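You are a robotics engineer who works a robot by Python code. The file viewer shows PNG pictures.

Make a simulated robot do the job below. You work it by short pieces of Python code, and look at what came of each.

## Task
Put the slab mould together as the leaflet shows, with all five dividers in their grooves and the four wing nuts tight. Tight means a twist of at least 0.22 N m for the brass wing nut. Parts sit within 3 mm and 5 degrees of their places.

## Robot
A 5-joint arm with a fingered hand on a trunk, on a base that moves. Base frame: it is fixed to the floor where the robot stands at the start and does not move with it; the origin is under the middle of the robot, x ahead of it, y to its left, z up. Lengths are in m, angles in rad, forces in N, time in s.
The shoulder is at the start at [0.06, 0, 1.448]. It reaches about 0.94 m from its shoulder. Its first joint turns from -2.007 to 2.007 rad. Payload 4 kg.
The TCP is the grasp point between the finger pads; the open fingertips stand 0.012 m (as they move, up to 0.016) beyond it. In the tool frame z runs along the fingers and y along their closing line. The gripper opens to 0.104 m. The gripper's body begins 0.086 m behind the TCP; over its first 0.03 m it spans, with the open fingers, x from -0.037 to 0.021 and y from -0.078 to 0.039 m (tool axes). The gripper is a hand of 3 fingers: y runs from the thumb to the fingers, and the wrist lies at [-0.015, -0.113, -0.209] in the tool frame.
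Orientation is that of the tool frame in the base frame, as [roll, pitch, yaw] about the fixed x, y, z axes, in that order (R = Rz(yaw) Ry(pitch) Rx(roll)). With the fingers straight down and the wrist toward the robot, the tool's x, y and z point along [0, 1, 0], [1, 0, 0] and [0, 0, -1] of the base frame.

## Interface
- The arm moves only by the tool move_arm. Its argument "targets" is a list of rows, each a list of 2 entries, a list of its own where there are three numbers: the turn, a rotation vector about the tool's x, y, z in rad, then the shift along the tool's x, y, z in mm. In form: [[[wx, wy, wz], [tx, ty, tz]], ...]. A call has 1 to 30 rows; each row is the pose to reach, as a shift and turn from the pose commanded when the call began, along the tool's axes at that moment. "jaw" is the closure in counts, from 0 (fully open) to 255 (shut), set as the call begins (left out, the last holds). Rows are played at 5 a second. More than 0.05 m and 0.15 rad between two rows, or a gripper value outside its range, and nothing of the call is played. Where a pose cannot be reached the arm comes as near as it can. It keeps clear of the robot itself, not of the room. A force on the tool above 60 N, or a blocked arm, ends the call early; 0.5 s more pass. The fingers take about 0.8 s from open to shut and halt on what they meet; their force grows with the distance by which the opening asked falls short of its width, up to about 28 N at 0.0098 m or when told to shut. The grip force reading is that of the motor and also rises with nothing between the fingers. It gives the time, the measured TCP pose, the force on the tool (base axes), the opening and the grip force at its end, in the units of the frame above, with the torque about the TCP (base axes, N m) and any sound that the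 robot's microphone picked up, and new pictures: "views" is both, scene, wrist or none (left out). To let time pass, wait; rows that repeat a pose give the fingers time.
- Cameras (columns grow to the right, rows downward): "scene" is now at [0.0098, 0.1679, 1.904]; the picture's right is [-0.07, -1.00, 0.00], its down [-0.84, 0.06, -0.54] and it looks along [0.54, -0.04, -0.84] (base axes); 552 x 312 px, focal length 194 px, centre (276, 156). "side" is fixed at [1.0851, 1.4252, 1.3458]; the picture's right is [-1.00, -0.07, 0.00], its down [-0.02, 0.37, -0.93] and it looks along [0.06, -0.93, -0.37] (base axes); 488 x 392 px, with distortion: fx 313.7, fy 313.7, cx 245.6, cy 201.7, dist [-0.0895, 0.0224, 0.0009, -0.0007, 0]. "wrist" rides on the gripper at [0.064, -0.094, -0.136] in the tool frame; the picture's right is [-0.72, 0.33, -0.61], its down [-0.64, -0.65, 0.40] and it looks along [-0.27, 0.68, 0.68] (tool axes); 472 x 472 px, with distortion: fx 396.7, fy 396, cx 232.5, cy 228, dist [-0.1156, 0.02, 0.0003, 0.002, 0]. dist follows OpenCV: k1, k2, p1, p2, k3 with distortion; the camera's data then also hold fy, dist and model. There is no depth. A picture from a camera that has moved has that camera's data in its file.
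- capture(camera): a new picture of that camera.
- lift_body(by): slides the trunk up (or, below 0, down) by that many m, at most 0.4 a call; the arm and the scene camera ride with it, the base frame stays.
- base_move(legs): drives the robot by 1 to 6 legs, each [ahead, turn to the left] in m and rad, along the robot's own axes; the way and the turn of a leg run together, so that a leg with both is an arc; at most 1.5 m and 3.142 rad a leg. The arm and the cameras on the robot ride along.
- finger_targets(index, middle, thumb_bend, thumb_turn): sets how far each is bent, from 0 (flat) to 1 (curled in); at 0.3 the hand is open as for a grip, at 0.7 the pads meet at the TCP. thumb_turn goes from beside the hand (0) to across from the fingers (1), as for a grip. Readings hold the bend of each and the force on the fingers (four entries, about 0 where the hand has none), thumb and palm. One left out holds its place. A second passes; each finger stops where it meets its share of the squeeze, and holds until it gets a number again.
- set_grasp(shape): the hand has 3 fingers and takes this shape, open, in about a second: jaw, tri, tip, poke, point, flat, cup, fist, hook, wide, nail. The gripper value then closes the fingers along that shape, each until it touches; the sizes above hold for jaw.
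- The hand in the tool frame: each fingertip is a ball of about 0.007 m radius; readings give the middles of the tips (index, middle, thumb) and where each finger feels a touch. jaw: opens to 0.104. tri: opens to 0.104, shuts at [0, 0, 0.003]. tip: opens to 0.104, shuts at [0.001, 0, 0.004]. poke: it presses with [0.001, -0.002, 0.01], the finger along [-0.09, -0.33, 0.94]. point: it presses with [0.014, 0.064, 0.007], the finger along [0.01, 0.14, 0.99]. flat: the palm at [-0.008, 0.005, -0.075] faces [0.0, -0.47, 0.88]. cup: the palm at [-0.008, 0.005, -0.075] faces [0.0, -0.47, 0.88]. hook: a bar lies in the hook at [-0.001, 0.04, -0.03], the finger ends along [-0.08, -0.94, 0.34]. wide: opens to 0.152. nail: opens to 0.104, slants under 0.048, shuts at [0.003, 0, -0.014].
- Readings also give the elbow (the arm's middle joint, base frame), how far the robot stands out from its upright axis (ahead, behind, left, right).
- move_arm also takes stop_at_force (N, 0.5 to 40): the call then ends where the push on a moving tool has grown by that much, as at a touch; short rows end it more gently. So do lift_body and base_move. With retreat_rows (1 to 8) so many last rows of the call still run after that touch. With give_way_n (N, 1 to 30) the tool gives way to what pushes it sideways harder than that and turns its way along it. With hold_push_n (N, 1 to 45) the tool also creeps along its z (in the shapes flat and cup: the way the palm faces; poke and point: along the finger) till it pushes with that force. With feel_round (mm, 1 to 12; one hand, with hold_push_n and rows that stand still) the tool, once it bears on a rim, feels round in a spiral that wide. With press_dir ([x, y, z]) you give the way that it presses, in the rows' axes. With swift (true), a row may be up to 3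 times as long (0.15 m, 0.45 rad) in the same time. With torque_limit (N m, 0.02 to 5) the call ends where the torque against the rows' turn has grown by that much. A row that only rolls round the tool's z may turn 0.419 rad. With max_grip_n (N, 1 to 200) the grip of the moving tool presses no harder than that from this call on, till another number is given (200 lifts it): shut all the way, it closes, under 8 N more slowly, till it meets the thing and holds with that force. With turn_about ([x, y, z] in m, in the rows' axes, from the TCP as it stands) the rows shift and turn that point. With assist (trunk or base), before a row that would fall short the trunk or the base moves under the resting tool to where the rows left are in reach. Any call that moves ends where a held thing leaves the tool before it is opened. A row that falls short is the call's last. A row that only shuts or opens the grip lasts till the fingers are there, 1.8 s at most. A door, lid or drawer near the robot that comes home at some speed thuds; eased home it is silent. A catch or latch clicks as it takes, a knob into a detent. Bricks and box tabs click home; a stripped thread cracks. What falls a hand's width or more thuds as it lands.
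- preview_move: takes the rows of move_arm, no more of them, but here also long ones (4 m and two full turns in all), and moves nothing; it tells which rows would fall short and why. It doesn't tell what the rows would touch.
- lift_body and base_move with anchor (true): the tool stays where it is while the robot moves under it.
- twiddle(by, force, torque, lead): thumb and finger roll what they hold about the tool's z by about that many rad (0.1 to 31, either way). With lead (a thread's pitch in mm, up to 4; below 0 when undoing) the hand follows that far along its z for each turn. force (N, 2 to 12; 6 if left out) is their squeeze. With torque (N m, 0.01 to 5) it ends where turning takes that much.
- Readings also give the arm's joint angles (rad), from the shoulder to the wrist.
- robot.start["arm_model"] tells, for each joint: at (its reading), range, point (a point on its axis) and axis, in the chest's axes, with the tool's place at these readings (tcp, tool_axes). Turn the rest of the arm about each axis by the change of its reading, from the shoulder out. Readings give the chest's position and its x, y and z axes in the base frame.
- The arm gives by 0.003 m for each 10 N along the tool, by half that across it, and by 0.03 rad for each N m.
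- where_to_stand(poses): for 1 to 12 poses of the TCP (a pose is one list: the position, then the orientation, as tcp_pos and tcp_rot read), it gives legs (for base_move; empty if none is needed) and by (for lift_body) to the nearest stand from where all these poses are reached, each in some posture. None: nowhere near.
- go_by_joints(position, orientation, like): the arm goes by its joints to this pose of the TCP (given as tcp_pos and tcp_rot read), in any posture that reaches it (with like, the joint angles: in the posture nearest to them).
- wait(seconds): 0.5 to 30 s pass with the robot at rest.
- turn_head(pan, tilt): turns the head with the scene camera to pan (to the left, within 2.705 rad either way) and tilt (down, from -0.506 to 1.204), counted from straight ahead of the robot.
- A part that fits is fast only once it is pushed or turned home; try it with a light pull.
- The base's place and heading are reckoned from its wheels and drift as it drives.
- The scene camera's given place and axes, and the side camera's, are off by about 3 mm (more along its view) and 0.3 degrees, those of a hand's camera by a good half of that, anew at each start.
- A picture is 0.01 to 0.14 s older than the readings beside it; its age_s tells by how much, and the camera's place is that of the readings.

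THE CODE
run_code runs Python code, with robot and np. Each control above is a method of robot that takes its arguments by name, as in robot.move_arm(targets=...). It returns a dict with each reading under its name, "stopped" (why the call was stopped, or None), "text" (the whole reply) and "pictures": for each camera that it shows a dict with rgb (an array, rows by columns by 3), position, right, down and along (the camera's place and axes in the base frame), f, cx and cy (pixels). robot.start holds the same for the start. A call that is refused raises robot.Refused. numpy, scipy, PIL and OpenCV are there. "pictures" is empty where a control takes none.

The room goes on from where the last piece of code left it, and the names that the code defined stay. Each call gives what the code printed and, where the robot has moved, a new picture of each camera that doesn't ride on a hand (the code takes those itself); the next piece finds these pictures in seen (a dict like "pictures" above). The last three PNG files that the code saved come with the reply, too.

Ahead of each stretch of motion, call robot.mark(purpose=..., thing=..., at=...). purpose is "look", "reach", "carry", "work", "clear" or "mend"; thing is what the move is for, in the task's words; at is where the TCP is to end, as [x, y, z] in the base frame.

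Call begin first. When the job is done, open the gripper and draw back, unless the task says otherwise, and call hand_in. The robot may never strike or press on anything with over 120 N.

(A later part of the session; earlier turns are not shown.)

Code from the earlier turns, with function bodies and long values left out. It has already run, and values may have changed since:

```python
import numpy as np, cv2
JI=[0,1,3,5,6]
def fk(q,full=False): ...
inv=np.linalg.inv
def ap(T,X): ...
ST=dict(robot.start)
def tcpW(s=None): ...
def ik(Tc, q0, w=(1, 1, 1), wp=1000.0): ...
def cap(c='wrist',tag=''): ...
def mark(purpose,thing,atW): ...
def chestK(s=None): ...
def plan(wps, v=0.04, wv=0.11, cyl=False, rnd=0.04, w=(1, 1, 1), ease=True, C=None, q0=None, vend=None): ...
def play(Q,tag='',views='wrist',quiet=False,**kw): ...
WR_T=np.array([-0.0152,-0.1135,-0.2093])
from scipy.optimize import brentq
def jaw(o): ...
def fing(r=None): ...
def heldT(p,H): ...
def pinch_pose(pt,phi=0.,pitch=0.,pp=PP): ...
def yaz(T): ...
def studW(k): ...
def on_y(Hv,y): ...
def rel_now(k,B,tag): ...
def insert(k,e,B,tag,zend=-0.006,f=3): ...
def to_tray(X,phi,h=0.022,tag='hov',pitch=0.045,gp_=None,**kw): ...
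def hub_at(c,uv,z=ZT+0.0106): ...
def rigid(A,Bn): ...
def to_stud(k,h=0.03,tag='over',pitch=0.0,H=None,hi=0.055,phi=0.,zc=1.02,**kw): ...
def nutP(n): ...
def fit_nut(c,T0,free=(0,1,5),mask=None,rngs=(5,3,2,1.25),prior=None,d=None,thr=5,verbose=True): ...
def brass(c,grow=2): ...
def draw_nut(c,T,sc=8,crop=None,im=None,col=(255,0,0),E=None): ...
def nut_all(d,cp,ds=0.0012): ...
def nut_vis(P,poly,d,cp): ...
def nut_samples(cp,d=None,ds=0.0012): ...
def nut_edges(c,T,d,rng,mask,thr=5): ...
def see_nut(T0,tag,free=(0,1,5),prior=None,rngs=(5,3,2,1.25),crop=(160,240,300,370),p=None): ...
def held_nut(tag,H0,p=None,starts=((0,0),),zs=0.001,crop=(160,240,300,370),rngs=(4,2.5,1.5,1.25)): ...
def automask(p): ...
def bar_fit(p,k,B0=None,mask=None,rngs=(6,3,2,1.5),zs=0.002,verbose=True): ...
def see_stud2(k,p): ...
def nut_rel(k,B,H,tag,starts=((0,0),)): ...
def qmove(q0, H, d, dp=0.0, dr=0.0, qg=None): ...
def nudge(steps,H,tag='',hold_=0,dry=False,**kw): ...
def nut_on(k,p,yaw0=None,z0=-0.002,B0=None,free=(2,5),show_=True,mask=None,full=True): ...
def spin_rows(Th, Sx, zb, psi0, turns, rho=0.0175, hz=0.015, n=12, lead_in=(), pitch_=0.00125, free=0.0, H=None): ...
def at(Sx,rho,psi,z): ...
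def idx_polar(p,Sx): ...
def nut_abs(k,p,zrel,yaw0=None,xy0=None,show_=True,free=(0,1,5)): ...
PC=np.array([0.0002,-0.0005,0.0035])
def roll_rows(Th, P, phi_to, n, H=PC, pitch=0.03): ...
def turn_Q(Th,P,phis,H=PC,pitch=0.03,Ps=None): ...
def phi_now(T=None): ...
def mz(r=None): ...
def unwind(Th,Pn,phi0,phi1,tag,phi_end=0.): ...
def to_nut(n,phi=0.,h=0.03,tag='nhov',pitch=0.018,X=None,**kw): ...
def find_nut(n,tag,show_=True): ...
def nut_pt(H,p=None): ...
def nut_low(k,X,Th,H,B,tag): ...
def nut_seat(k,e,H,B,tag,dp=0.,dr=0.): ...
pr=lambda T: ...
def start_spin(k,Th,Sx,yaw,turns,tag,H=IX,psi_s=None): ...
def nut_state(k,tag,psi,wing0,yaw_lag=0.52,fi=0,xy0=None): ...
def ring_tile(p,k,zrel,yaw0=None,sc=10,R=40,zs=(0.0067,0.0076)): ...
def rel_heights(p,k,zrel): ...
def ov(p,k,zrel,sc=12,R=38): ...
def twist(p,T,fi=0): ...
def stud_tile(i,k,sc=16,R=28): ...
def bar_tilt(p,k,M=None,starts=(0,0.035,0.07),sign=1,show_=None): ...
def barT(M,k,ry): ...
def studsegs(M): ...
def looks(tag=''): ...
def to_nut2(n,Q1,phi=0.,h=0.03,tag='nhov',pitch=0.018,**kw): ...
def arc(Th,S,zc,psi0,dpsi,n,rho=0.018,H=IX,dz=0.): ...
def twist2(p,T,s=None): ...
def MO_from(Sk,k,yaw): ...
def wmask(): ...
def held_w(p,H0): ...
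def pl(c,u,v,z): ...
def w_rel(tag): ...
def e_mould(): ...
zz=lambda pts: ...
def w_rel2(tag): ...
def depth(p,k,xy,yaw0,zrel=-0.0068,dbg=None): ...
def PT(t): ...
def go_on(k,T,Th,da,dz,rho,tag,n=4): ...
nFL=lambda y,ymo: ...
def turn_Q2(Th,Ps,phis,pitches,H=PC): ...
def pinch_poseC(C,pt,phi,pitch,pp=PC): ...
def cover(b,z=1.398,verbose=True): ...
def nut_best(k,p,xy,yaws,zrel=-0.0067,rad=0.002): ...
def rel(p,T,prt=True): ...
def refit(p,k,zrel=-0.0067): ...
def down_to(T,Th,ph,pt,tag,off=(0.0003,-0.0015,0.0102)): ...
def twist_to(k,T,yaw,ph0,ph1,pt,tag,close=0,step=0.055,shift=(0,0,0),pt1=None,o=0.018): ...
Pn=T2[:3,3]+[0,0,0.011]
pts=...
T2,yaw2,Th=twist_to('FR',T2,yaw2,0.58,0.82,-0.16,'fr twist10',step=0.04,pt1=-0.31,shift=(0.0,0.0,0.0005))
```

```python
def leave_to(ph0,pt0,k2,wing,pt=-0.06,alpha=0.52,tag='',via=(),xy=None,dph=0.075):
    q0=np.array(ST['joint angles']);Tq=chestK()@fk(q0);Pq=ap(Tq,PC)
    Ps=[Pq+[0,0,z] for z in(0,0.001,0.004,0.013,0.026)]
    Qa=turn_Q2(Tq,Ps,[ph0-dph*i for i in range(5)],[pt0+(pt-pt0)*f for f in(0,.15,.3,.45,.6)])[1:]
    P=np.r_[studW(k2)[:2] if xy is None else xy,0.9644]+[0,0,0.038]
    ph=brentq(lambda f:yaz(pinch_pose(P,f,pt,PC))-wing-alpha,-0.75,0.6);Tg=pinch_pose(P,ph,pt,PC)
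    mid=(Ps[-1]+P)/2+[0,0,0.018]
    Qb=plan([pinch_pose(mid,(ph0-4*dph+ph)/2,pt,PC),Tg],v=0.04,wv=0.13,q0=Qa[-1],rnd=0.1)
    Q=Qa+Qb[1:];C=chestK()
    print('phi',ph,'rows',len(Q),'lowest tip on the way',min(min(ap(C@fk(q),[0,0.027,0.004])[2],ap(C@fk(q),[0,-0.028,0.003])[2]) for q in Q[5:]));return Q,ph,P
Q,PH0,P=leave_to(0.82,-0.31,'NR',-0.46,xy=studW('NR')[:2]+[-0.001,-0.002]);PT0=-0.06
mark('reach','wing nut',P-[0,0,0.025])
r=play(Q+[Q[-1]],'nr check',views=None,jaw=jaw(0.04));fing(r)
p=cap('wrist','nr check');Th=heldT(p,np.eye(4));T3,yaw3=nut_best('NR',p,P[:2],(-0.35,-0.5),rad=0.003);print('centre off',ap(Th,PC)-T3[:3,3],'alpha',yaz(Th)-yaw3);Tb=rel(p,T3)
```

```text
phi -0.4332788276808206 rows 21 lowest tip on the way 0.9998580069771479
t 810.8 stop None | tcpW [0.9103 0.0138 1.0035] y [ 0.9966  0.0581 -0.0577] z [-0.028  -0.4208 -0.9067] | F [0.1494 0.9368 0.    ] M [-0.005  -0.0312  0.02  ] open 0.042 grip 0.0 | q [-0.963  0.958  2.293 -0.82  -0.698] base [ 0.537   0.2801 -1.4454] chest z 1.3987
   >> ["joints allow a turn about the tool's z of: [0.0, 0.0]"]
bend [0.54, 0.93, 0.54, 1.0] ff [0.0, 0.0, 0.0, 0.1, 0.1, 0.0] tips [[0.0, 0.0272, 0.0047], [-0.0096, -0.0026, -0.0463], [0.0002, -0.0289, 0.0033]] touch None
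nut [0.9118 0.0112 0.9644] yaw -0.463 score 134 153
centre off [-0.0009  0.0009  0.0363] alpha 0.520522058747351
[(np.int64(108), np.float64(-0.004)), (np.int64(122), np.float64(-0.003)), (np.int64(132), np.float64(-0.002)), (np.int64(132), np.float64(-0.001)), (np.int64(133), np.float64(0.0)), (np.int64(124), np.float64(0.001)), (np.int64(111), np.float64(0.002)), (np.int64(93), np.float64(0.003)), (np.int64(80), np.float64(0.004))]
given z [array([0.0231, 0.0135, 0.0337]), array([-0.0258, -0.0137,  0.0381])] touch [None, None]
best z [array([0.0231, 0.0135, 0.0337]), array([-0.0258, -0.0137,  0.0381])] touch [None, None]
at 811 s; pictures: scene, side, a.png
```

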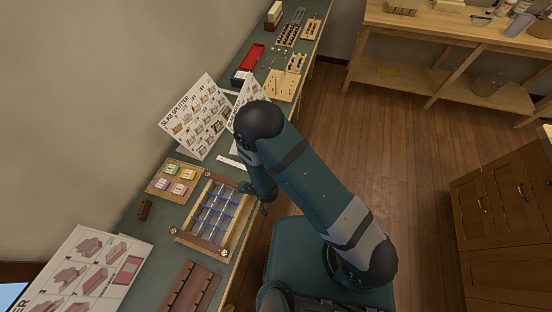

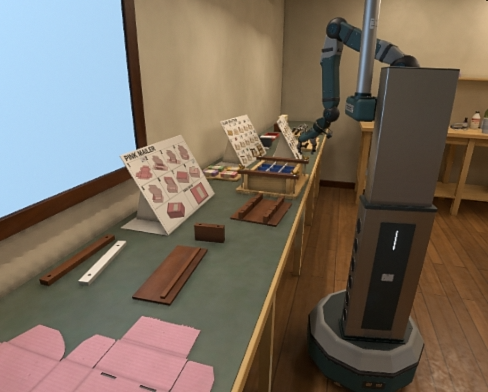

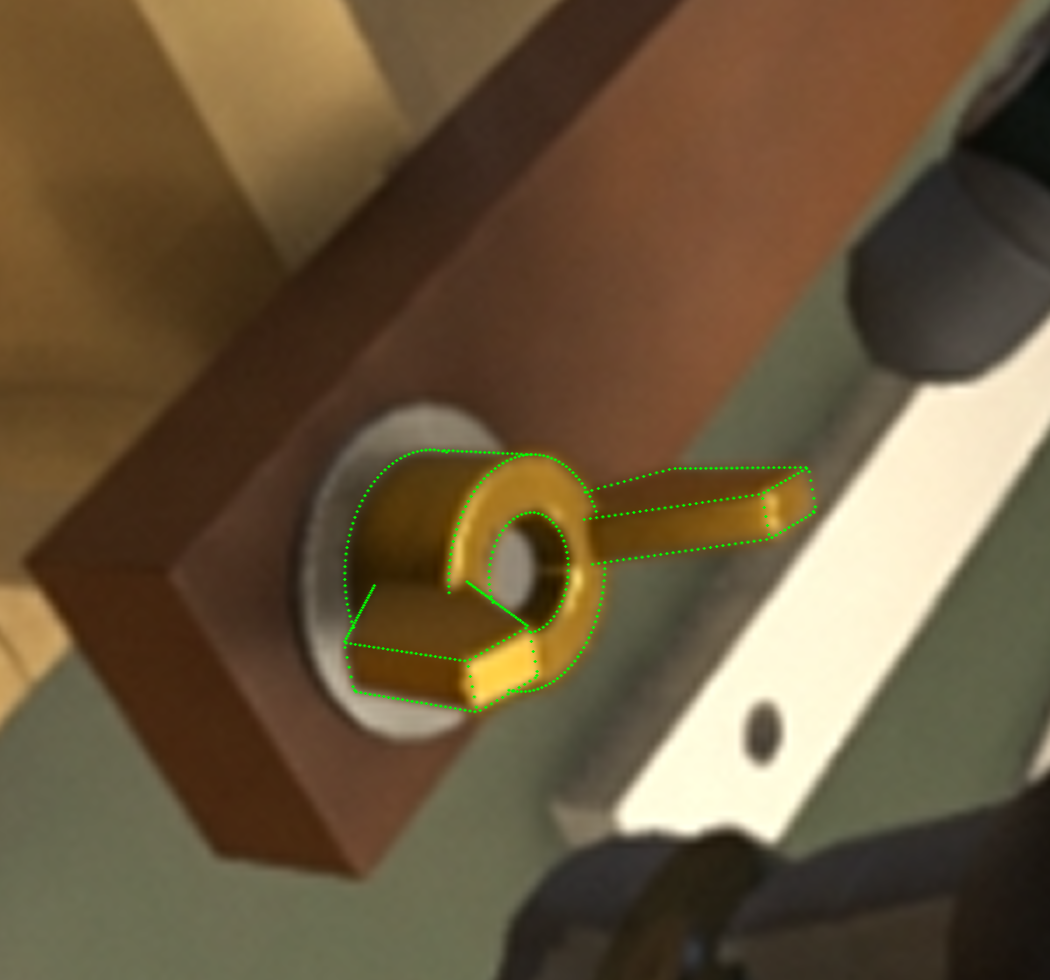

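```python
r=down_to(T3,Th,PH0,PT0,'nr check',off=(0.0005,-0.0012,0.0102))
off_=ap(tcpW(r),PC)-T3[:3,3]
assert not r['stopped'] and np.hypot(*(off_[:2]-[0,-0.001]))<0.0025 and max(r['finger forces'])<3
T3,yaw3,Th=twist_to('NR',T3,yaw3,PH0,-0.08,PT0,'nr twist',close=2,o=0.013,step=0.05,pt1=-0.01,shift=(0,-0.0005,-0.0005))
print('n',27.01-0.463-yaw3)
```

```text
>> ['touch: [[0.0031, 0.0287, 0.0113], -, -]', "joints allow a turn about the tool's z of: [0.0, 0.0]"]
centre off [ 0.0013 -0.0014  0.0101] touch [[0.0031, 0.0287, 0.0113], None, None] [0.5, 0.0, 0.1, 0.0, 0.0, 0.0] None
t 815.3 stop None | tcpW [0.9173 0.0116 0.9786] y [ 0.9113 -0.4116 -0.0135] z [-0.046  -0.0691 -0.9965] | F [9.8376 4.2594 3.8   ] M [-0.008  0.171  0.32 ] open 0.0156 grip 6.0 | q [-0.915  1.012  2.206 -0.716 -0.136] base [ 0.537   0.2801 -1.4454] chest z 1.3992
   >> ['mean force: [9.09, 2.15, 5.24]', 'touch: [[-0.0015, 0.0103, 0.0029], -, [-0.0069, -0.0091, 0.0032]]', "joints allow a turn about the tool's z of: [0.0, 0.0]"]
bend [0.7, 0.98, 0.65, 1.0] ff [19.1, 0.1, 0.0, 0.1, 22.4, 0.0] tips [[0.0025, 0.0103, 0.0016], [-0.0086, -0.0034, -0.0541], [-0.0101, -0.0051, -0.0023]] touch [[-0.0015, 0.0103, 0.0029], None, [-0.0069, -0.0091, 0.0032]]
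nut [0.9125 0.0121 0.9644] yaw -0.494 score 63 109
turned 0.031 alpha 0.070 centre off [ 0.0039 -0.0009  0.0111]
twist by wrist torque 0.345
[(np.int64(71), np.float64(-0.004)), (np.int64(72), np.float64(-0.003)), (np.int64(75), np.float64(-0.002)), (np.int64(70), np.float64(-0.001)), (np.int64(63), np.float64(0.0)), (np.int64(65), np.float64(0.001)), (np.int64(62), np.float64(0.002)), (np.int64(57), np.float64(0.003)), (np.int64(55), np.float64(0.004))]
given z [array([0.0145, 0.0043, 0.0126]), array([ 0.0001, -0.009 ,  0.0177])] touch [array([0.0148, 0.0002, 0.0117]), array([-0.0042, -0.0066,  0.012 ])]
best z [array([0.0133, 0.0052, 0.0146]), array([-0.0012, -0.008 ,  0.0197])] touch [array([0.0136, 0.0011, 0.0137]), array([-0.0054, -0.0055,  0.014 ])]
n 27.040666421161756
at 815 s; pictures: scene, side, a.png
```

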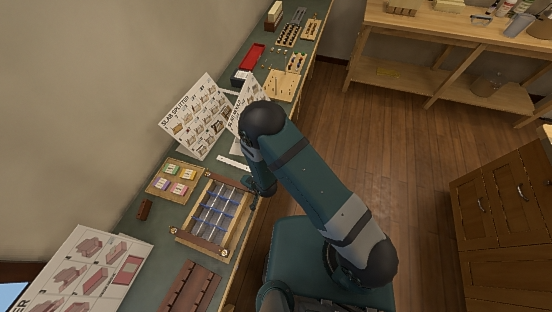

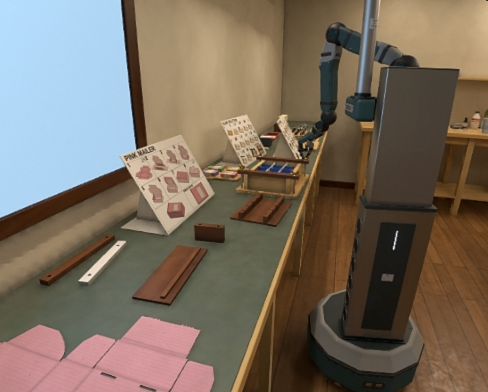

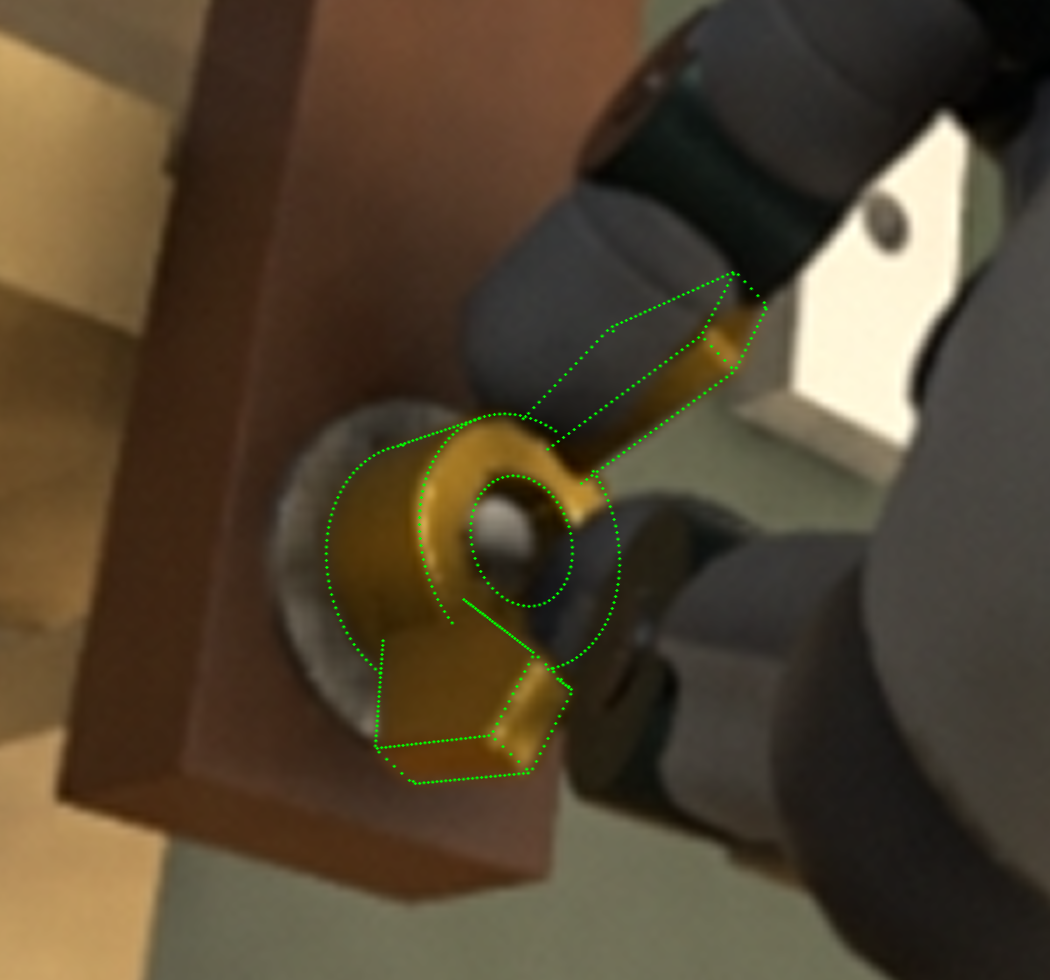

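```python
T3,yaw3,Th=twist_to('NR',T3,yaw3,-0.08,0.02,-0.01,'nr twist2',step=0.034,shift=(-0.002,0.0005,-0.001))
print('n',27.01-0.463-yaw3)
```

```text
t 816.8 stop None | tcpW [0.9153 0.0121 0.9786] y [ 0.8397 -0.543  -0.0086] z [ 0.002   0.0189 -0.9998] | F [11.9621  6.7386  7.2   ] M [-0.0704  0.1809  0.4   ] open 0.0163 grip 10.9 | q [-0.899  1.016  2.213 -0.728  0.031] base [ 0.537   0.2801 -1.4454] chest z 1.3992
   >> ['mean force: [12.53, 3.51, 6.48]', 'touch: [[-0.0001, 0.0133, 0.0022], -, [-0.0095, -0.0046, 0.0055]]', "joints allow a turn about the tool's z of: [0.0, 0.0]"]
bend [0.69, 1.0, 0.65, 1.0] ff [29.8, 0.0, 0.0, 0.0, 20.6, 0.0] tips [[0.0021, 0.0118, 0.0029], [-0.0092, -0.0022, -0.0565], [-0.0098, -0.0043, -0.0025]] touch [[-0.0001, 0.0133, 0.0022], None, [-0.0095, -0.0046, 0.0055]]
nut [0.9132 0.013  0.9644] yaw -0.565 score 75 119
turned 0.072 alpha -0.008 centre off [ 0.0023 -0.0001  0.0111]
twist by wrist torque 0.422
[(np.int64(71), np.float64(-0.004)), (np.int64(73), np.float64(-0.003)), (np.int64(70), np.float64(-0.002)), (np.int64(77), np.float64(-0.001)), (np.int64(75), np.float64(0.0)), (np.int64(77), np.float64(0.001)), (np.int64(76), np.float64(0.002)), (np.int64(72), np.float64(0.003)), (np.int64(69), np.float64(0.004))]
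given z [array([0.0144, 0.0029, 0.0116]), array([-0.0018, -0.0089,  0.0169])] touch [array([0.0159, 0.0007, 0.0123]), array([-0.0021, -0.0085,  0.0089])]
best z [array([0.0138, 0.0033, 0.0126]), array([-0.0024, -0.0085,  0.0179])] touch [array([0.0153, 0.0011, 0.0133]), array([-0.0027, -0.0081,  0.0099])]
n 27.11217764373324
at 817 s; pictures: scene, side, a.png
```

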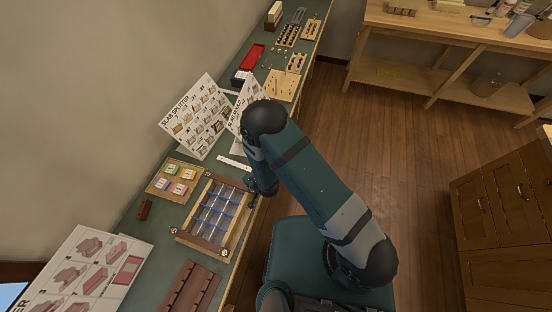

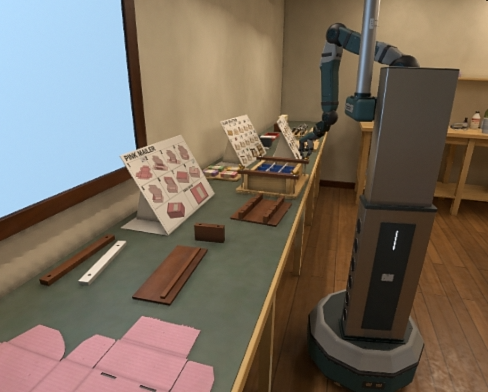

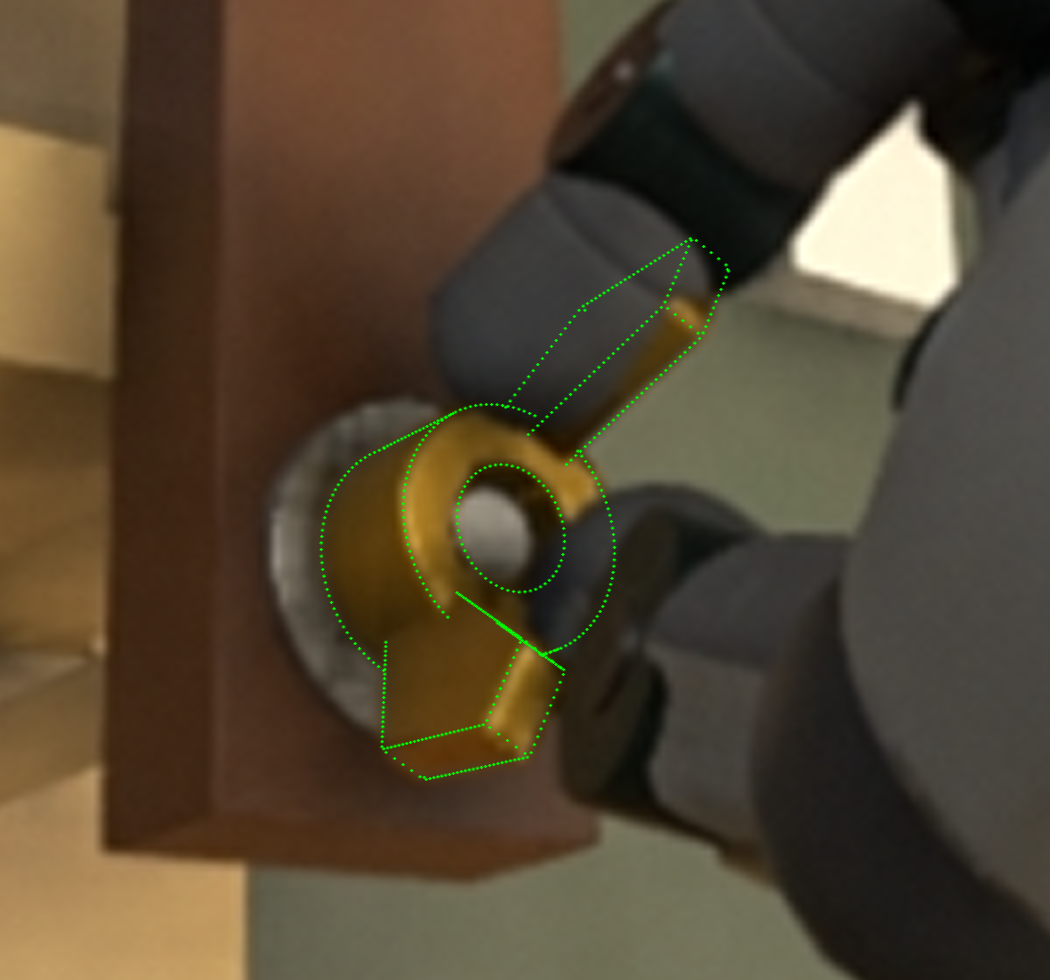

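```python
Q,PH0,P=leave_to(0.02,-0.01,'NL',-0.22,pt=-0.02,xy=studW('NL')[:2]+[-0.003,-0.001],dph=0.06);PT0=-0.02
mark('reach','wing nut',P-[0,0,0.025])
r=play(Q+[Q[-1]],'nl check',views=None,jaw=jaw(0.04));fing(r)
p=cap('wrist','nl check');Th=heldT(p,np.eye(4));T4,yaw4=nut_best('NL',p,P[:2],(-0.15,-0.3),rad=0.003);print('centre off',ap(Th,PC)-T4[:3,3],'alpha',yaz(Th)-yaw4);Tb=rel(p,T4)
```

```text
phi -0.09101959900153478 rows 15 lowest tip on the way 1.0013708221864823
t 820.3 stop None | tcpW [0.9323 0.2972 1.0036] y [ 0.9572  0.2888 -0.0205] z [ 0.0055 -0.0891 -0.996 ] | F [-0.2299  0.1647 -0.5   ] M [0.0477 0.018  0.01  ] open 0.0407 grip 0.0 | q [-1.621  0.923  2.334 -0.744 -0.147] base [ 0.537   0.2801 -1.4454] chest z 1.398
   >> ["joints allow a turn about the tool's z of: [0.0, 0.0]"]
bend [0.54, 0.93, 0.53, 1.0] ff [0.1, 0.0, 0.0, 0.0, 0.0, 0.0] tips [[0.0001, 0.0271, 0.0038], [-0.0092, -0.0036, -0.0466], [-0.0002, -0.0279, 0.0034]] touch None
nut [0.9353 0.2985 0.9644] yaw -0.202 score 122 146
centre off [-0.0029 -0.0009  0.0361] alpha 0.4946115880042126
[(np.int64(120), np.float64(-0.004)), (np.int64(129), np.float64(-0.003)), (np.int64(134), np.float64(-0.002)), (np.int64(132), np.float64(-0.001)), (np.int64(121), np.float64(0.0)), (np.int64(112), np.float64(0.001)), (np.int64(102), np.float64(0.002)), (np.int64(90), np.float64(0.003)), (np.int64(82), np.float64(0.004))]
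given z [array([0.0217, 0.0115, 0.0352]), array([-0.0266, -0.0149,  0.0368])] touch [None, None]
best z [array([0.0203, 0.0117, 0.0372]), array([-0.0281, -0.0144,  0.0388])] touch [None, None]
at 820 s; pictures: scene, side, a.png
```

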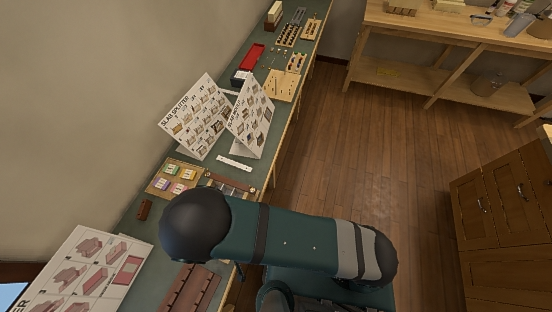

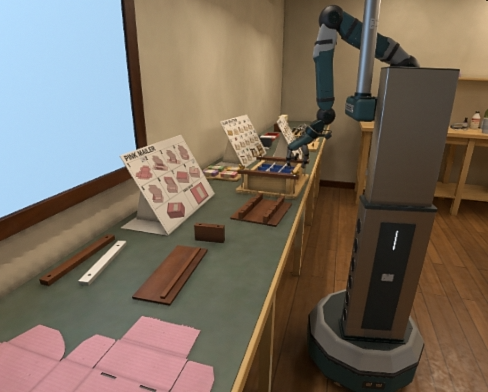

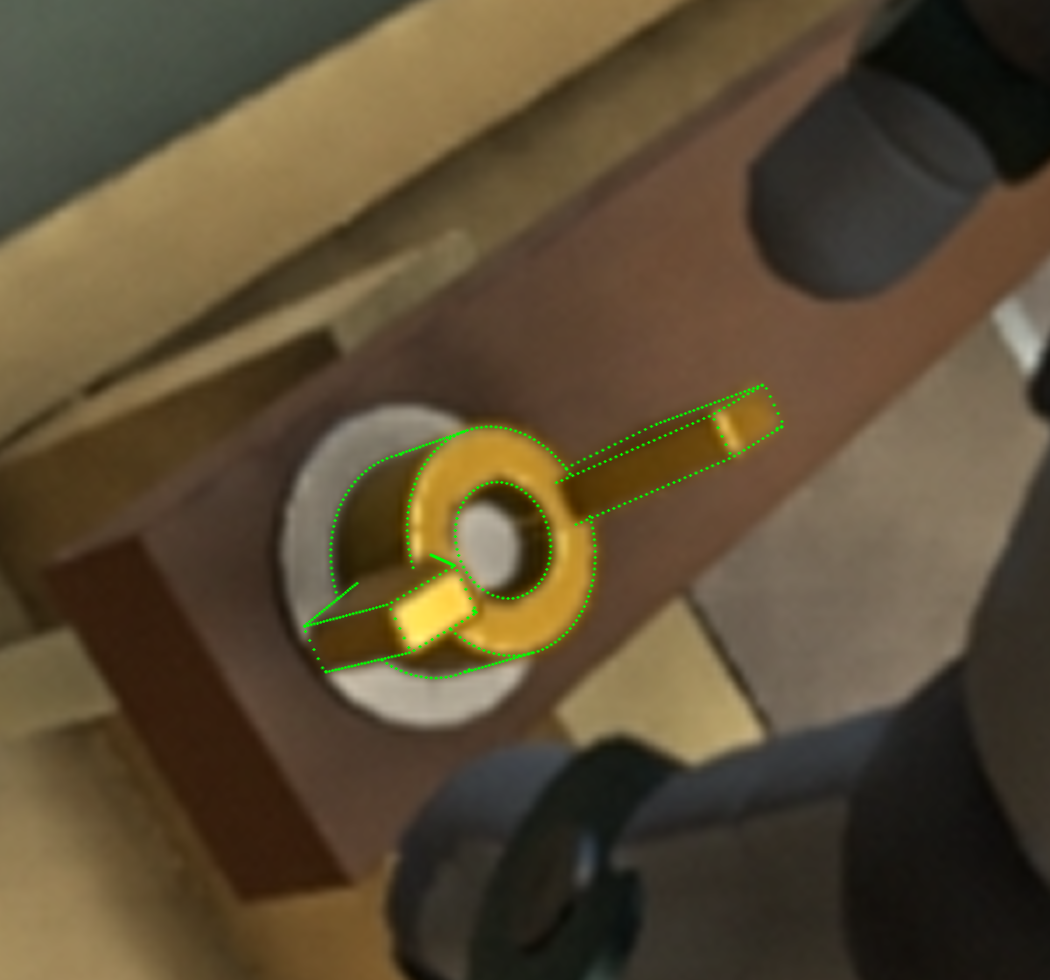

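```python
r=down_to(T4,Th,PH0,PT0,'nl check',off=(0.0005,0.0,0.0098))
off_=ap(tcpW(r),PC)-T4[:3,3]
assert not r['stopped'] and np.hypot(*off_[:2])<0.0028 and max(r['finger forces'])<3
T4,yaw4,Th=twist_to('NL',T4,yaw4,PH0,0.30,PT0,'nl twist',close=2,o=0.015,step=0.05,pt1=-0.04)
print('n',27.06-0.202-yaw4)
```

```text
>> ["joints allow a turn about the tool's z of: [0.0, 0.0]"]
centre off [-0.0013 -0.0005  0.0107] touch None [0.0, 0.1, 0.0, 0.0, 0.0, 0.0] None
t 825.1 stop None | tcpW [0.9369 0.2993 0.9794] y [ 0.9672 -0.2519 -0.034 ] z [ 0.0421  0.2906 -0.9559] | F [5.9473 8.178  6.5   ] M [-0.2154 -0.0457  0.48  ] open 0.0135 grip 1.6 | q [-1.573  1.056  2.302 -0.888  0.487] base [ 0.537   0.2801 -1.4454] chest z 1.3986
   >> ['mean force: [6.01, 5.61, 6.27]', 'touch: [[-0.0003, 0.0185, -0.0066], -, [-0.0054, -0.0131, 0.0038]]', "joints allow a turn about the tool's z of: [0.0, 0.0]"]
bend [0.65, 0.97, 0.64, 1.0] ff [22.1, 0.0, 0.0, 0.0, 9.9, 0.1] tips [[0.0019, 0.0129, 0.004], [-0.0079, -0.0035, -0.0527], [-0.0099, -0.0133, 0.0014]] touch [[-0.0003, 0.0185, -0.0066], None, [-0.0054, -0.0131, 0.0038]]
nut [0.9359 0.2983 0.9644] yaw -0.355 score 85 126
turned 0.152 alpha 0.099 centre off [0.0008 0.003  0.0117]
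twist by wrist torque 0.478
[(np.int64(80), np.float64(-0.004)), (np.int64(84), np.float64(-0.003)), (np.int64(85), np.float64(-0.002)), (np.int64(82), np.float64(-0.001)), (np.int64(85), np.float64(0.0)), (np.int64(81), np.float64(0.001)), (np.int64(77), np.float64(0.002)), (np.int64(74), np.float64(0.003)), (np.int64(70), np.float64(0.004))]
given z [array([0.0128, 0.0062, 0.0113]), array([-0.0121, -0.0084,  0.0112])] touch [array([0.0192, 0.0016, 0.0206]), array([-0.0124, -0.0034,  0.0102])]
best z [array([0.0118, 0.0064, 0.0133]), array([-0.0131, -0.0081,  0.0132])] touch [array([0.0182, 0.0018, 0.0226]), array([-0.0135, -0.0031,  0.0122])]
n 27.212524520264882
at 825 s; pictures: scene, side, a.png
```

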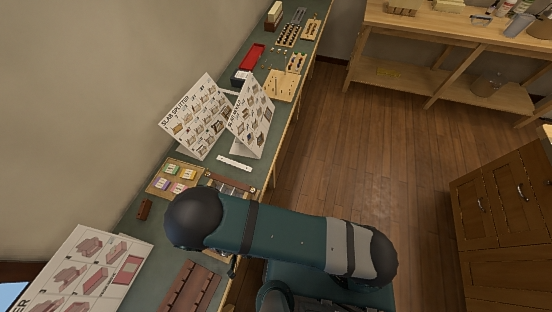

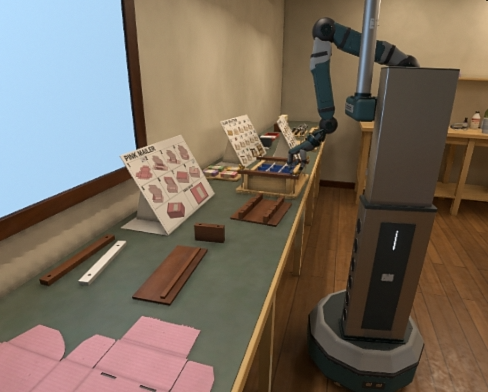

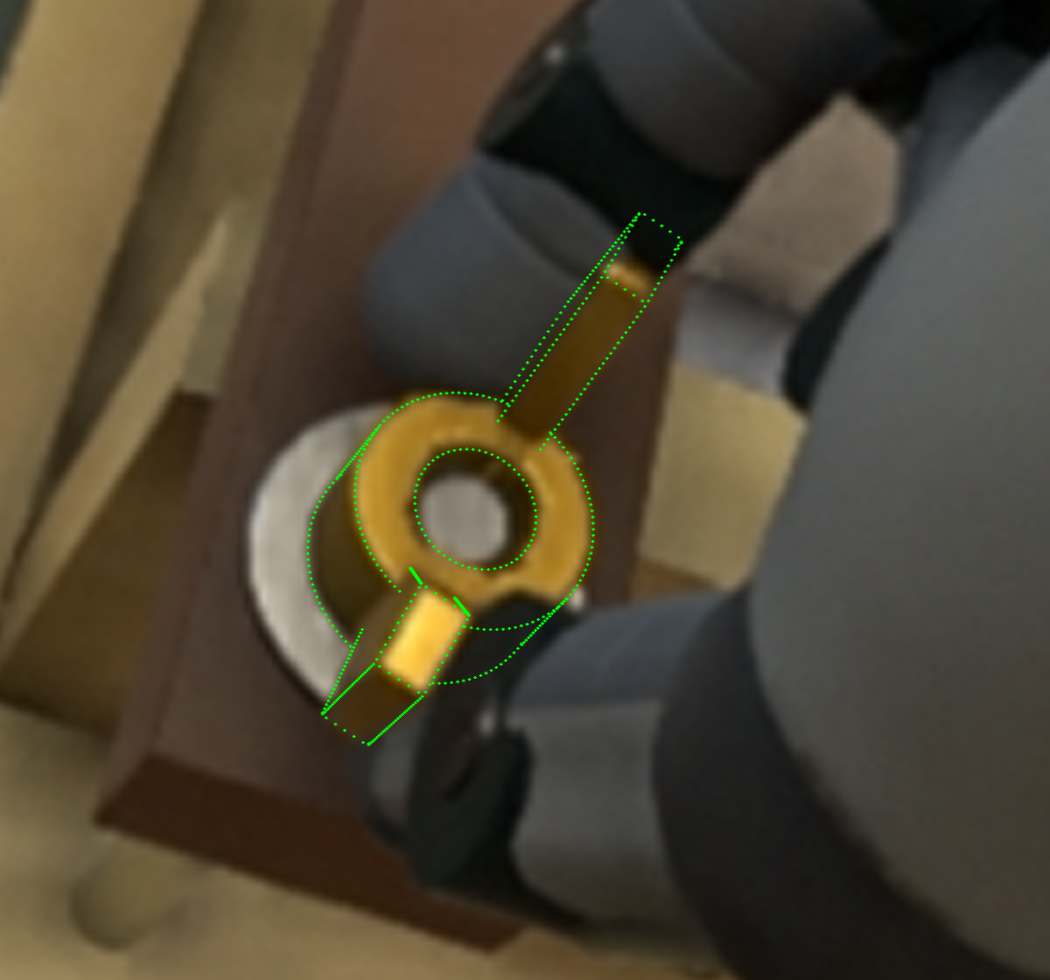

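```python
Q,PH0,P=leave_to(0.30,-0.04,'FL',-0.575,pt=-0.03,xy=studW('FL')[:2]+[0.001,-0.003],dph=0.055);PT0=-0.03
mark('reach','wing nut',P-[0,0,0.025])
r=play(Q+[Q[-1]],'fl check',views=None,jaw=jaw(0.04));fing(r)
p=cap('wrist','fl check');Th=heldT(p,np.eye(4));T1,yaw1=nut_best('FL',p,P[:2],(-0.5,-0.65),rad=0.003);print('centre off',ap(Th,PC)-T1[:3,3],'alpha',yaz(Th)-yaw1);Tb=rel(p,T1)
```

```text
phi 0.08804414385052795 rows 14 lowest tip on the way 1.0010594059163345
t 828.4 stop None | tcpW [1.1788 0.2758 1.0038] y [ 0.9977 -0.0615 -0.0295] z [-0.0239  0.0896 -0.9957] | F [-0.0163  0.0987 -0.7   ] M [-0.0181 -0.0131  0.02  ] open 0.0429 grip 0.1 | q [-1.503  1.141  1.492 -0.113  0.15 ] base [ 0.537   0.2801 -1.4454] chest z 1.3985
   >> ["joints allow a turn about the tool's z of: [0.0, 0.0]"]
bend [0.54, 0.93, 0.53, 1.0] ff [0.1, 0.1, 0.1, 0.0, 0.1, 0.0] tips [[0.0, 0.0282, 0.0033], [-0.0096, -0.004, -0.0473], [0.0003, -0.028, 0.0026]] touch None
nut [1.1802 0.2792 0.9644] yaw -0.572 score 141 173
centre off [-0.0009 -0.003   0.0361] alpha 0.5097143326046777
[(np.int64(112), np.float64(-0.004)), (np.int64(128), np.float64(-0.003)), (np.int64(134), np.float64(-0.002)), (np.int64(142), np.float64(-0.001)), (np.int64(140), np.float64(0.0)), (np.int64(135), np.float64(0.001)), (np.int64(132), np.float64(0.002)), (np.int64(117), np.float64(0.003)), (np.int64(111), np.float64(0.004))]
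given z [array([0.026 , 0.0108, 0.0354]), array([-0.0232, -0.0164,  0.0378])] touch [None, None]
best z [array([0.0254, 0.0108, 0.0364]), array([-0.0238, -0.0164,  0.0388])] touch [None, None]
at 828 s; pictures: scene, side, a.png
```

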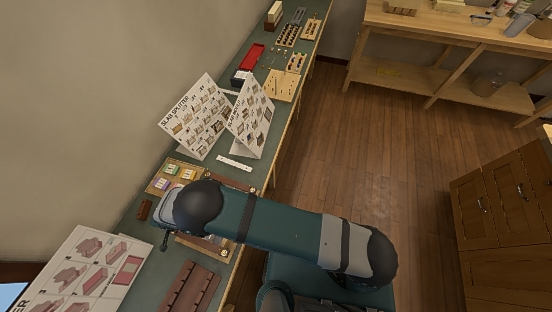

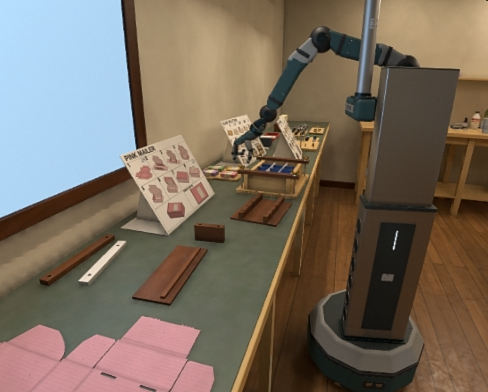

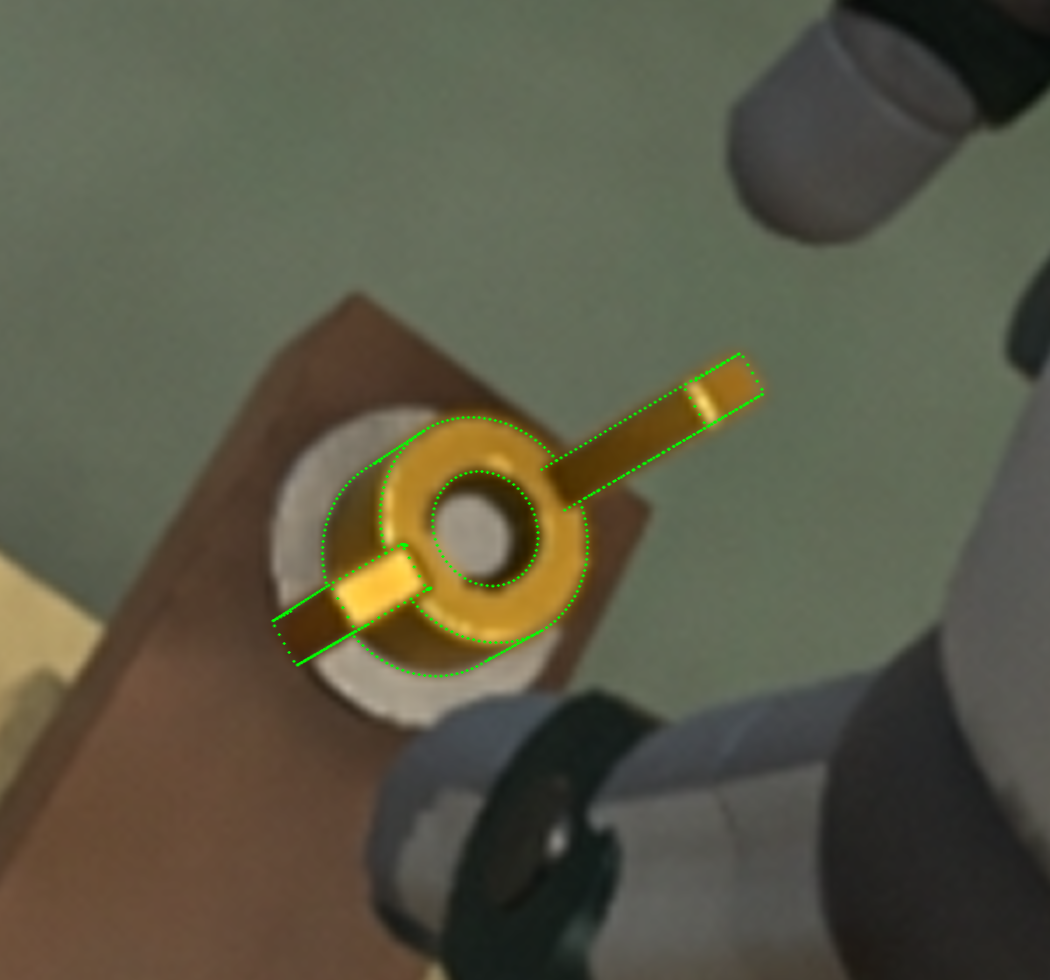

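```python
r=down_to(T1,Th,PH0,PT0,'fl check',off=(0.0005,0.0005,0.0098))
off_=ap(tcpW(r),PC)-T1[:3,3]
assert not r['stopped'] and np.hypot(*off_[:2])<0.0028 and max(r['finger forces'])<3
T1,yaw1,Th=twist_to('FL',T1,yaw1,PH0,0.42,PT0,'fl twist',close=2,o=0.015,step=0.05,pt1=-0.07)
print('n',26.41-0.572-yaw1)
```

```text
>> ["joints allow a turn about the tool's z of: [0.0, 0.0]"]
centre off [-0.0005 -0.0002  0.0086] touch None [0.1, 0.1, 0.1, 0.0, 0.0, 0.0] None
t 832.8 stop None | tcpW [1.1802 0.2793 0.9831] y [ 0.8813 -0.4681 -0.0644] z [ 0.1402  0.3892 -0.9104] | F [-0.4463 -1.594  11.4   ] M [-0.1182  0.1021  0.27  ] open 0.0112 grip 1.2 | q [-1.487  1.203  1.536 -0.295  0.684] base [ 0.537   0.2801 -1.4454] chest z 1.3984
   >> ['mean force: [0.35, -2.06, 10.97]', 'touch: [[0.0, 0.0157, -0.0018], -, [-0.0075, -0.0059, 0.0065]]', "joints allow a turn about the tool's z of: [0.0, 0.0]"]
bend [0.69, 0.96, 0.65, 1.0] ff [9.6, 0.1, 0.1, 0.0, 21.1, 0.1] tips [[0.0026, 0.0106, 0.0029], [-0.0092, -0.0035, -0.0513], [-0.0083, -0.0051, 0.0004]] touch [[0.0, 0.0157, -0.0018], None, [-0.0075, -0.0059, 0.0065]]
nut [1.1796 0.2797 0.9644] yaw -0.572 score 51 80
turned -0.000 alpha 0.083 centre off [0.0007 0.0009 0.0156]
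twist by wrist torque 0.269
[(np.int64(56), np.float64(-0.004)), (np.int64(53), np.float64(-0.003)), (np.int64(54), np.float64(-0.002)), (np.int64(52), np.float64(-0.001)), (np.int64(49), np.float64(0.0)), (np.int64(51), np.float64(0.001)), (np.int64(48), np.float64(0.002)), (np.int64(46), np.float64(0.003)), (np.int64(47), np.float64(0.004))]
given z [array([0.0111, 0.004 , 0.0164]), array([-0.0037, -0.0082,  0.0152])] touch [array([0.0168, 0.0002, 0.0193]), array([-0.0051, -0.0051,  0.0101])]
best z [array([0.0093, 0.0038, 0.0204]), array([-0.0055, -0.0084,  0.0192])] touch [array([0.0149, 0.    , 0.0233]), array([-0.0069, -0.0053,  0.0141])]
n 26.409581240098028
at 833 s; pictures: scene, side, a.png
```

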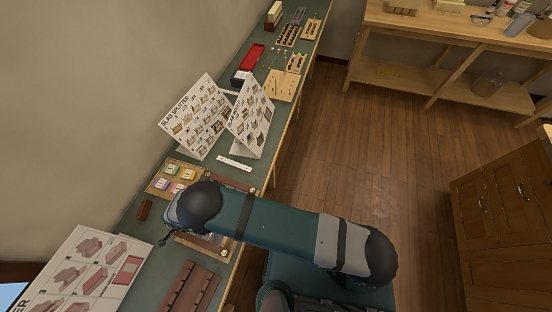

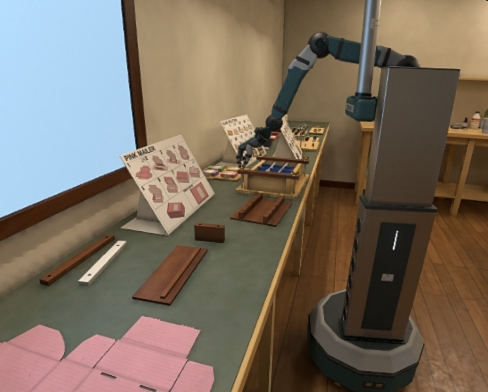

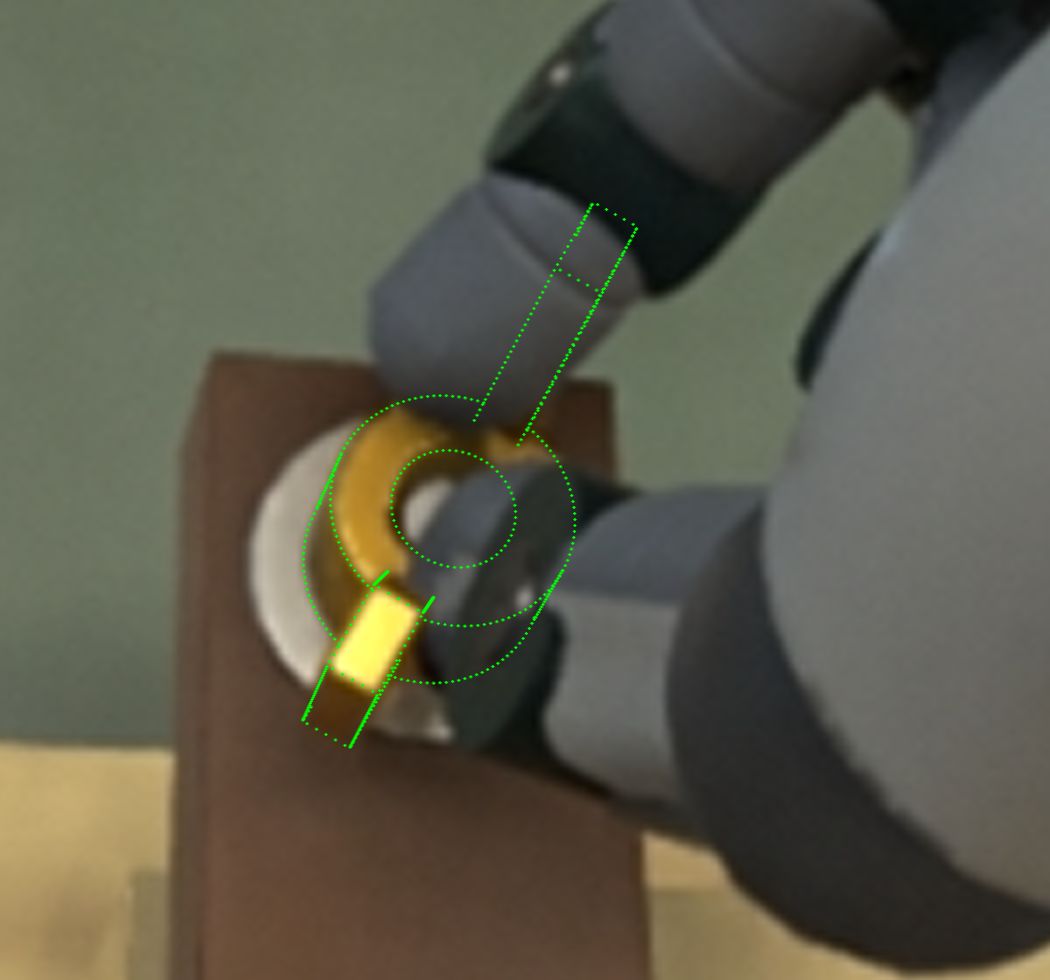

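```python
T1,yaw1,Th=twist_to('FL',T1,yaw1,0.42,0.50,-0.07,'fl twist2',close=3,o=0.021,step=0.03,pt1=-0.09)
print('n',26.41-0.572-yaw1)
```

```text
t 836.5 stop None | tcpW [1.1766 0.2755 0.9764] y [ 0.8285 -0.5519 -0.0943] z [ 0.1971  0.4452 -0.8735] | F [-5.9924 -5.4489  0.4   ] M [-0.0246  0.0263 -0.01  ] open 0.0174 grip 2.5 | q [-1.48   1.216  1.562 -0.353  0.812] base [ 0.537   0.2801 -1.4454] chest z 1.3999
   >> ['mean force: [-6.55, -7.4, 0.63]', 'touch: [[0.0045, 0.0087, 0.0055], -, [0.0021, -0.0113, 0.0048]]', "joints allow a turn about the tool's z of: [0.0, 0.0]"]
bend [0.7, 0.98, 0.63, 1.0] ff [5.3, 0.0, 0.0, 0.0, 2.6, 0.0] tips [[0.0008, 0.0084, 0.0013], [-0.0079, -0.0043, -0.0553], [-0.0013, -0.0138, 0.0018]] touch [[0.0045, 0.0087, 0.0055], None, [0.0021, -0.0113, 0.0048]]
nut [1.1778 0.2818 0.9644] yaw -0.990 score 38 53
turned 0.419 alpha 0.403 centre off [-0.0006 -0.0041  0.0093]
twist by wrist torque -0.033
[(np.int64(36), np.float64(-0.004)), (np.int64(36), np.float64(-0.003)), (np.int64(35), np.float64(-0.002)), (np.int64(36), np.float64(-0.001)), (np.int64(36), np.float64(0.0)), (np.int64(35), np.float64(0.001)), (np.int64(34), np.float64(0.002)), (np.int64(33), np.float64(0.003)), (np.int64(34), np.float64(0.004))]
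given z [array([0.0116, 0.0003, 0.0107]), array([-0.0082, -0.0099,  0.0113])] touch [array([0.0097, 0.0052, 0.0087]), array([-0.0077, -0.0049,  0.0101])]
best z [array([ 0.0102, -0.0006,  0.0147]), array([-0.0095, -0.0111,  0.0153])] touch [array([0.0082, 0.0042, 0.0127]), array([-0.0091, -0.0061,  0.0141])]
n 26.82835835695033
at 836 s; pictures: scene, side, a.png
```

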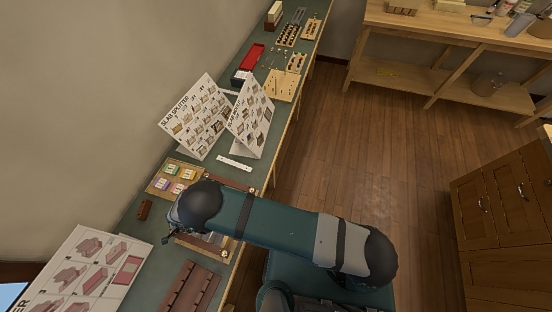

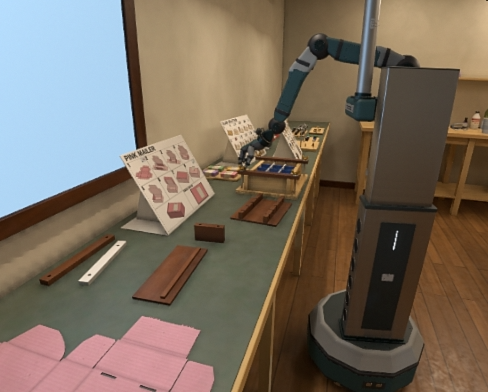

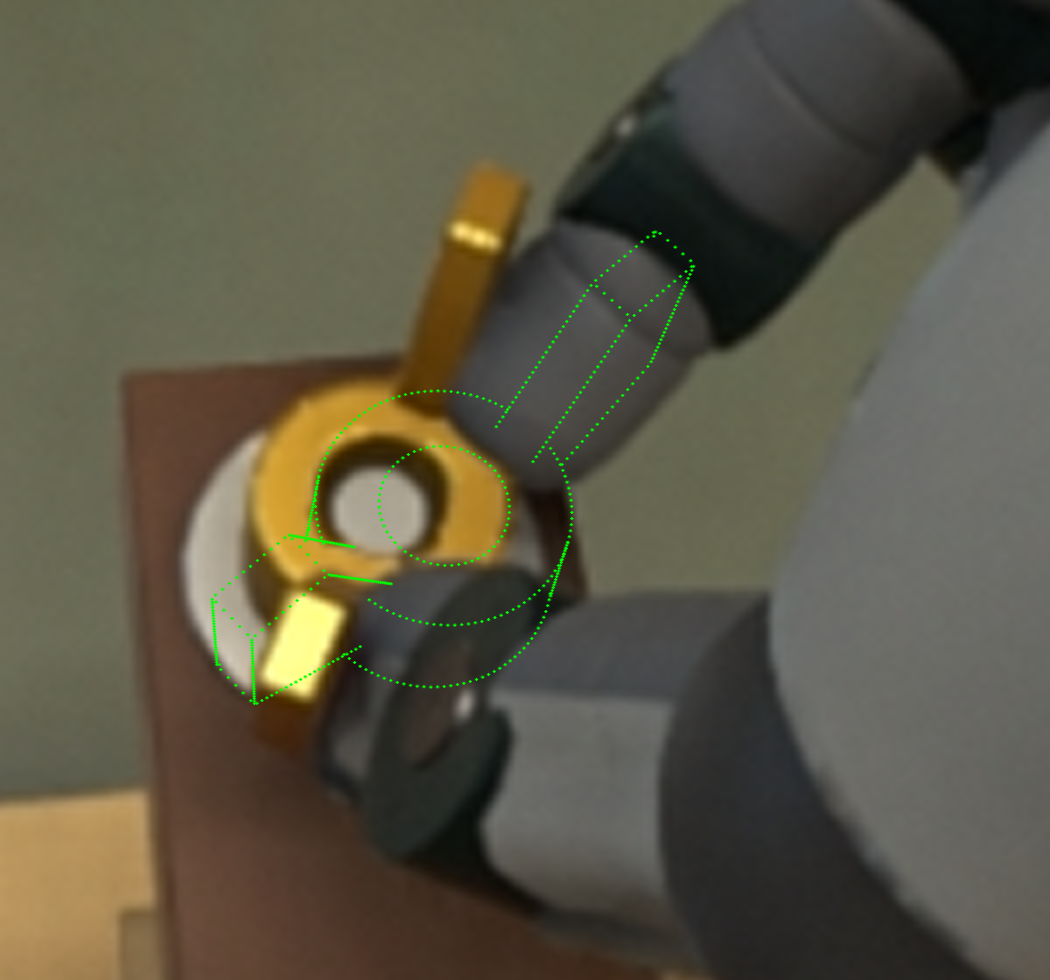

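```python
mark('mend','wing nut',T1[:3,3]+[0,0,0.014])
q0=np.array(ST['joint angles']);Tq=chestK()@fk(q0);Pq=ap(Tq,PC)
Ps=[Pq]+[Pq+d for d in([-0.001,-0.002,0.005],[-0.001,-0.002,0.016],[0,0,0.025],[0.001,0.002,0.028],[0.001,0.002,0.028],[0.001,0.002,0.027])]
PH0,PT0=0.10,0.02
Q=turn_Q2(Tq,Ps,[0.50,0.49,0.43,0.35,0.26,0.17,PH0],[-0.09,-0.09,-0.07,-0.05,-0.02,0.0,PT0])[1:]
r=play(Q+[Q[-1]],'fl again',views=None,jaw=jaw(0.04));fing(r)
p=cap('wrist','fl again');Th=heldT(p,np.eye(4));T1,yaw1=nut_best('FL',p,[1.18,0.280],(-0.55,-0.7,-0.85),rad=0.003);print('centre off',ap(Th,PC)-T1[:3,3],'alpha',yaz(Th)-yaw1);Tb=rel(p,T1)
```

```text
Traceback (most recent call last):
  File "code490", line 6, in <module>
    r=play(Q+[Q[-1]],'fl again',views=None,jaw=jaw(0.04));fing(r)
  File "code8", line 71, in play
    r=robot.move_arm(targets=rows_of(seg),**k);upd(r,tag);i+=30
Refused: row 4 steps farther than a row can; nothing moved
at 836 s; pictures: scene, side
```

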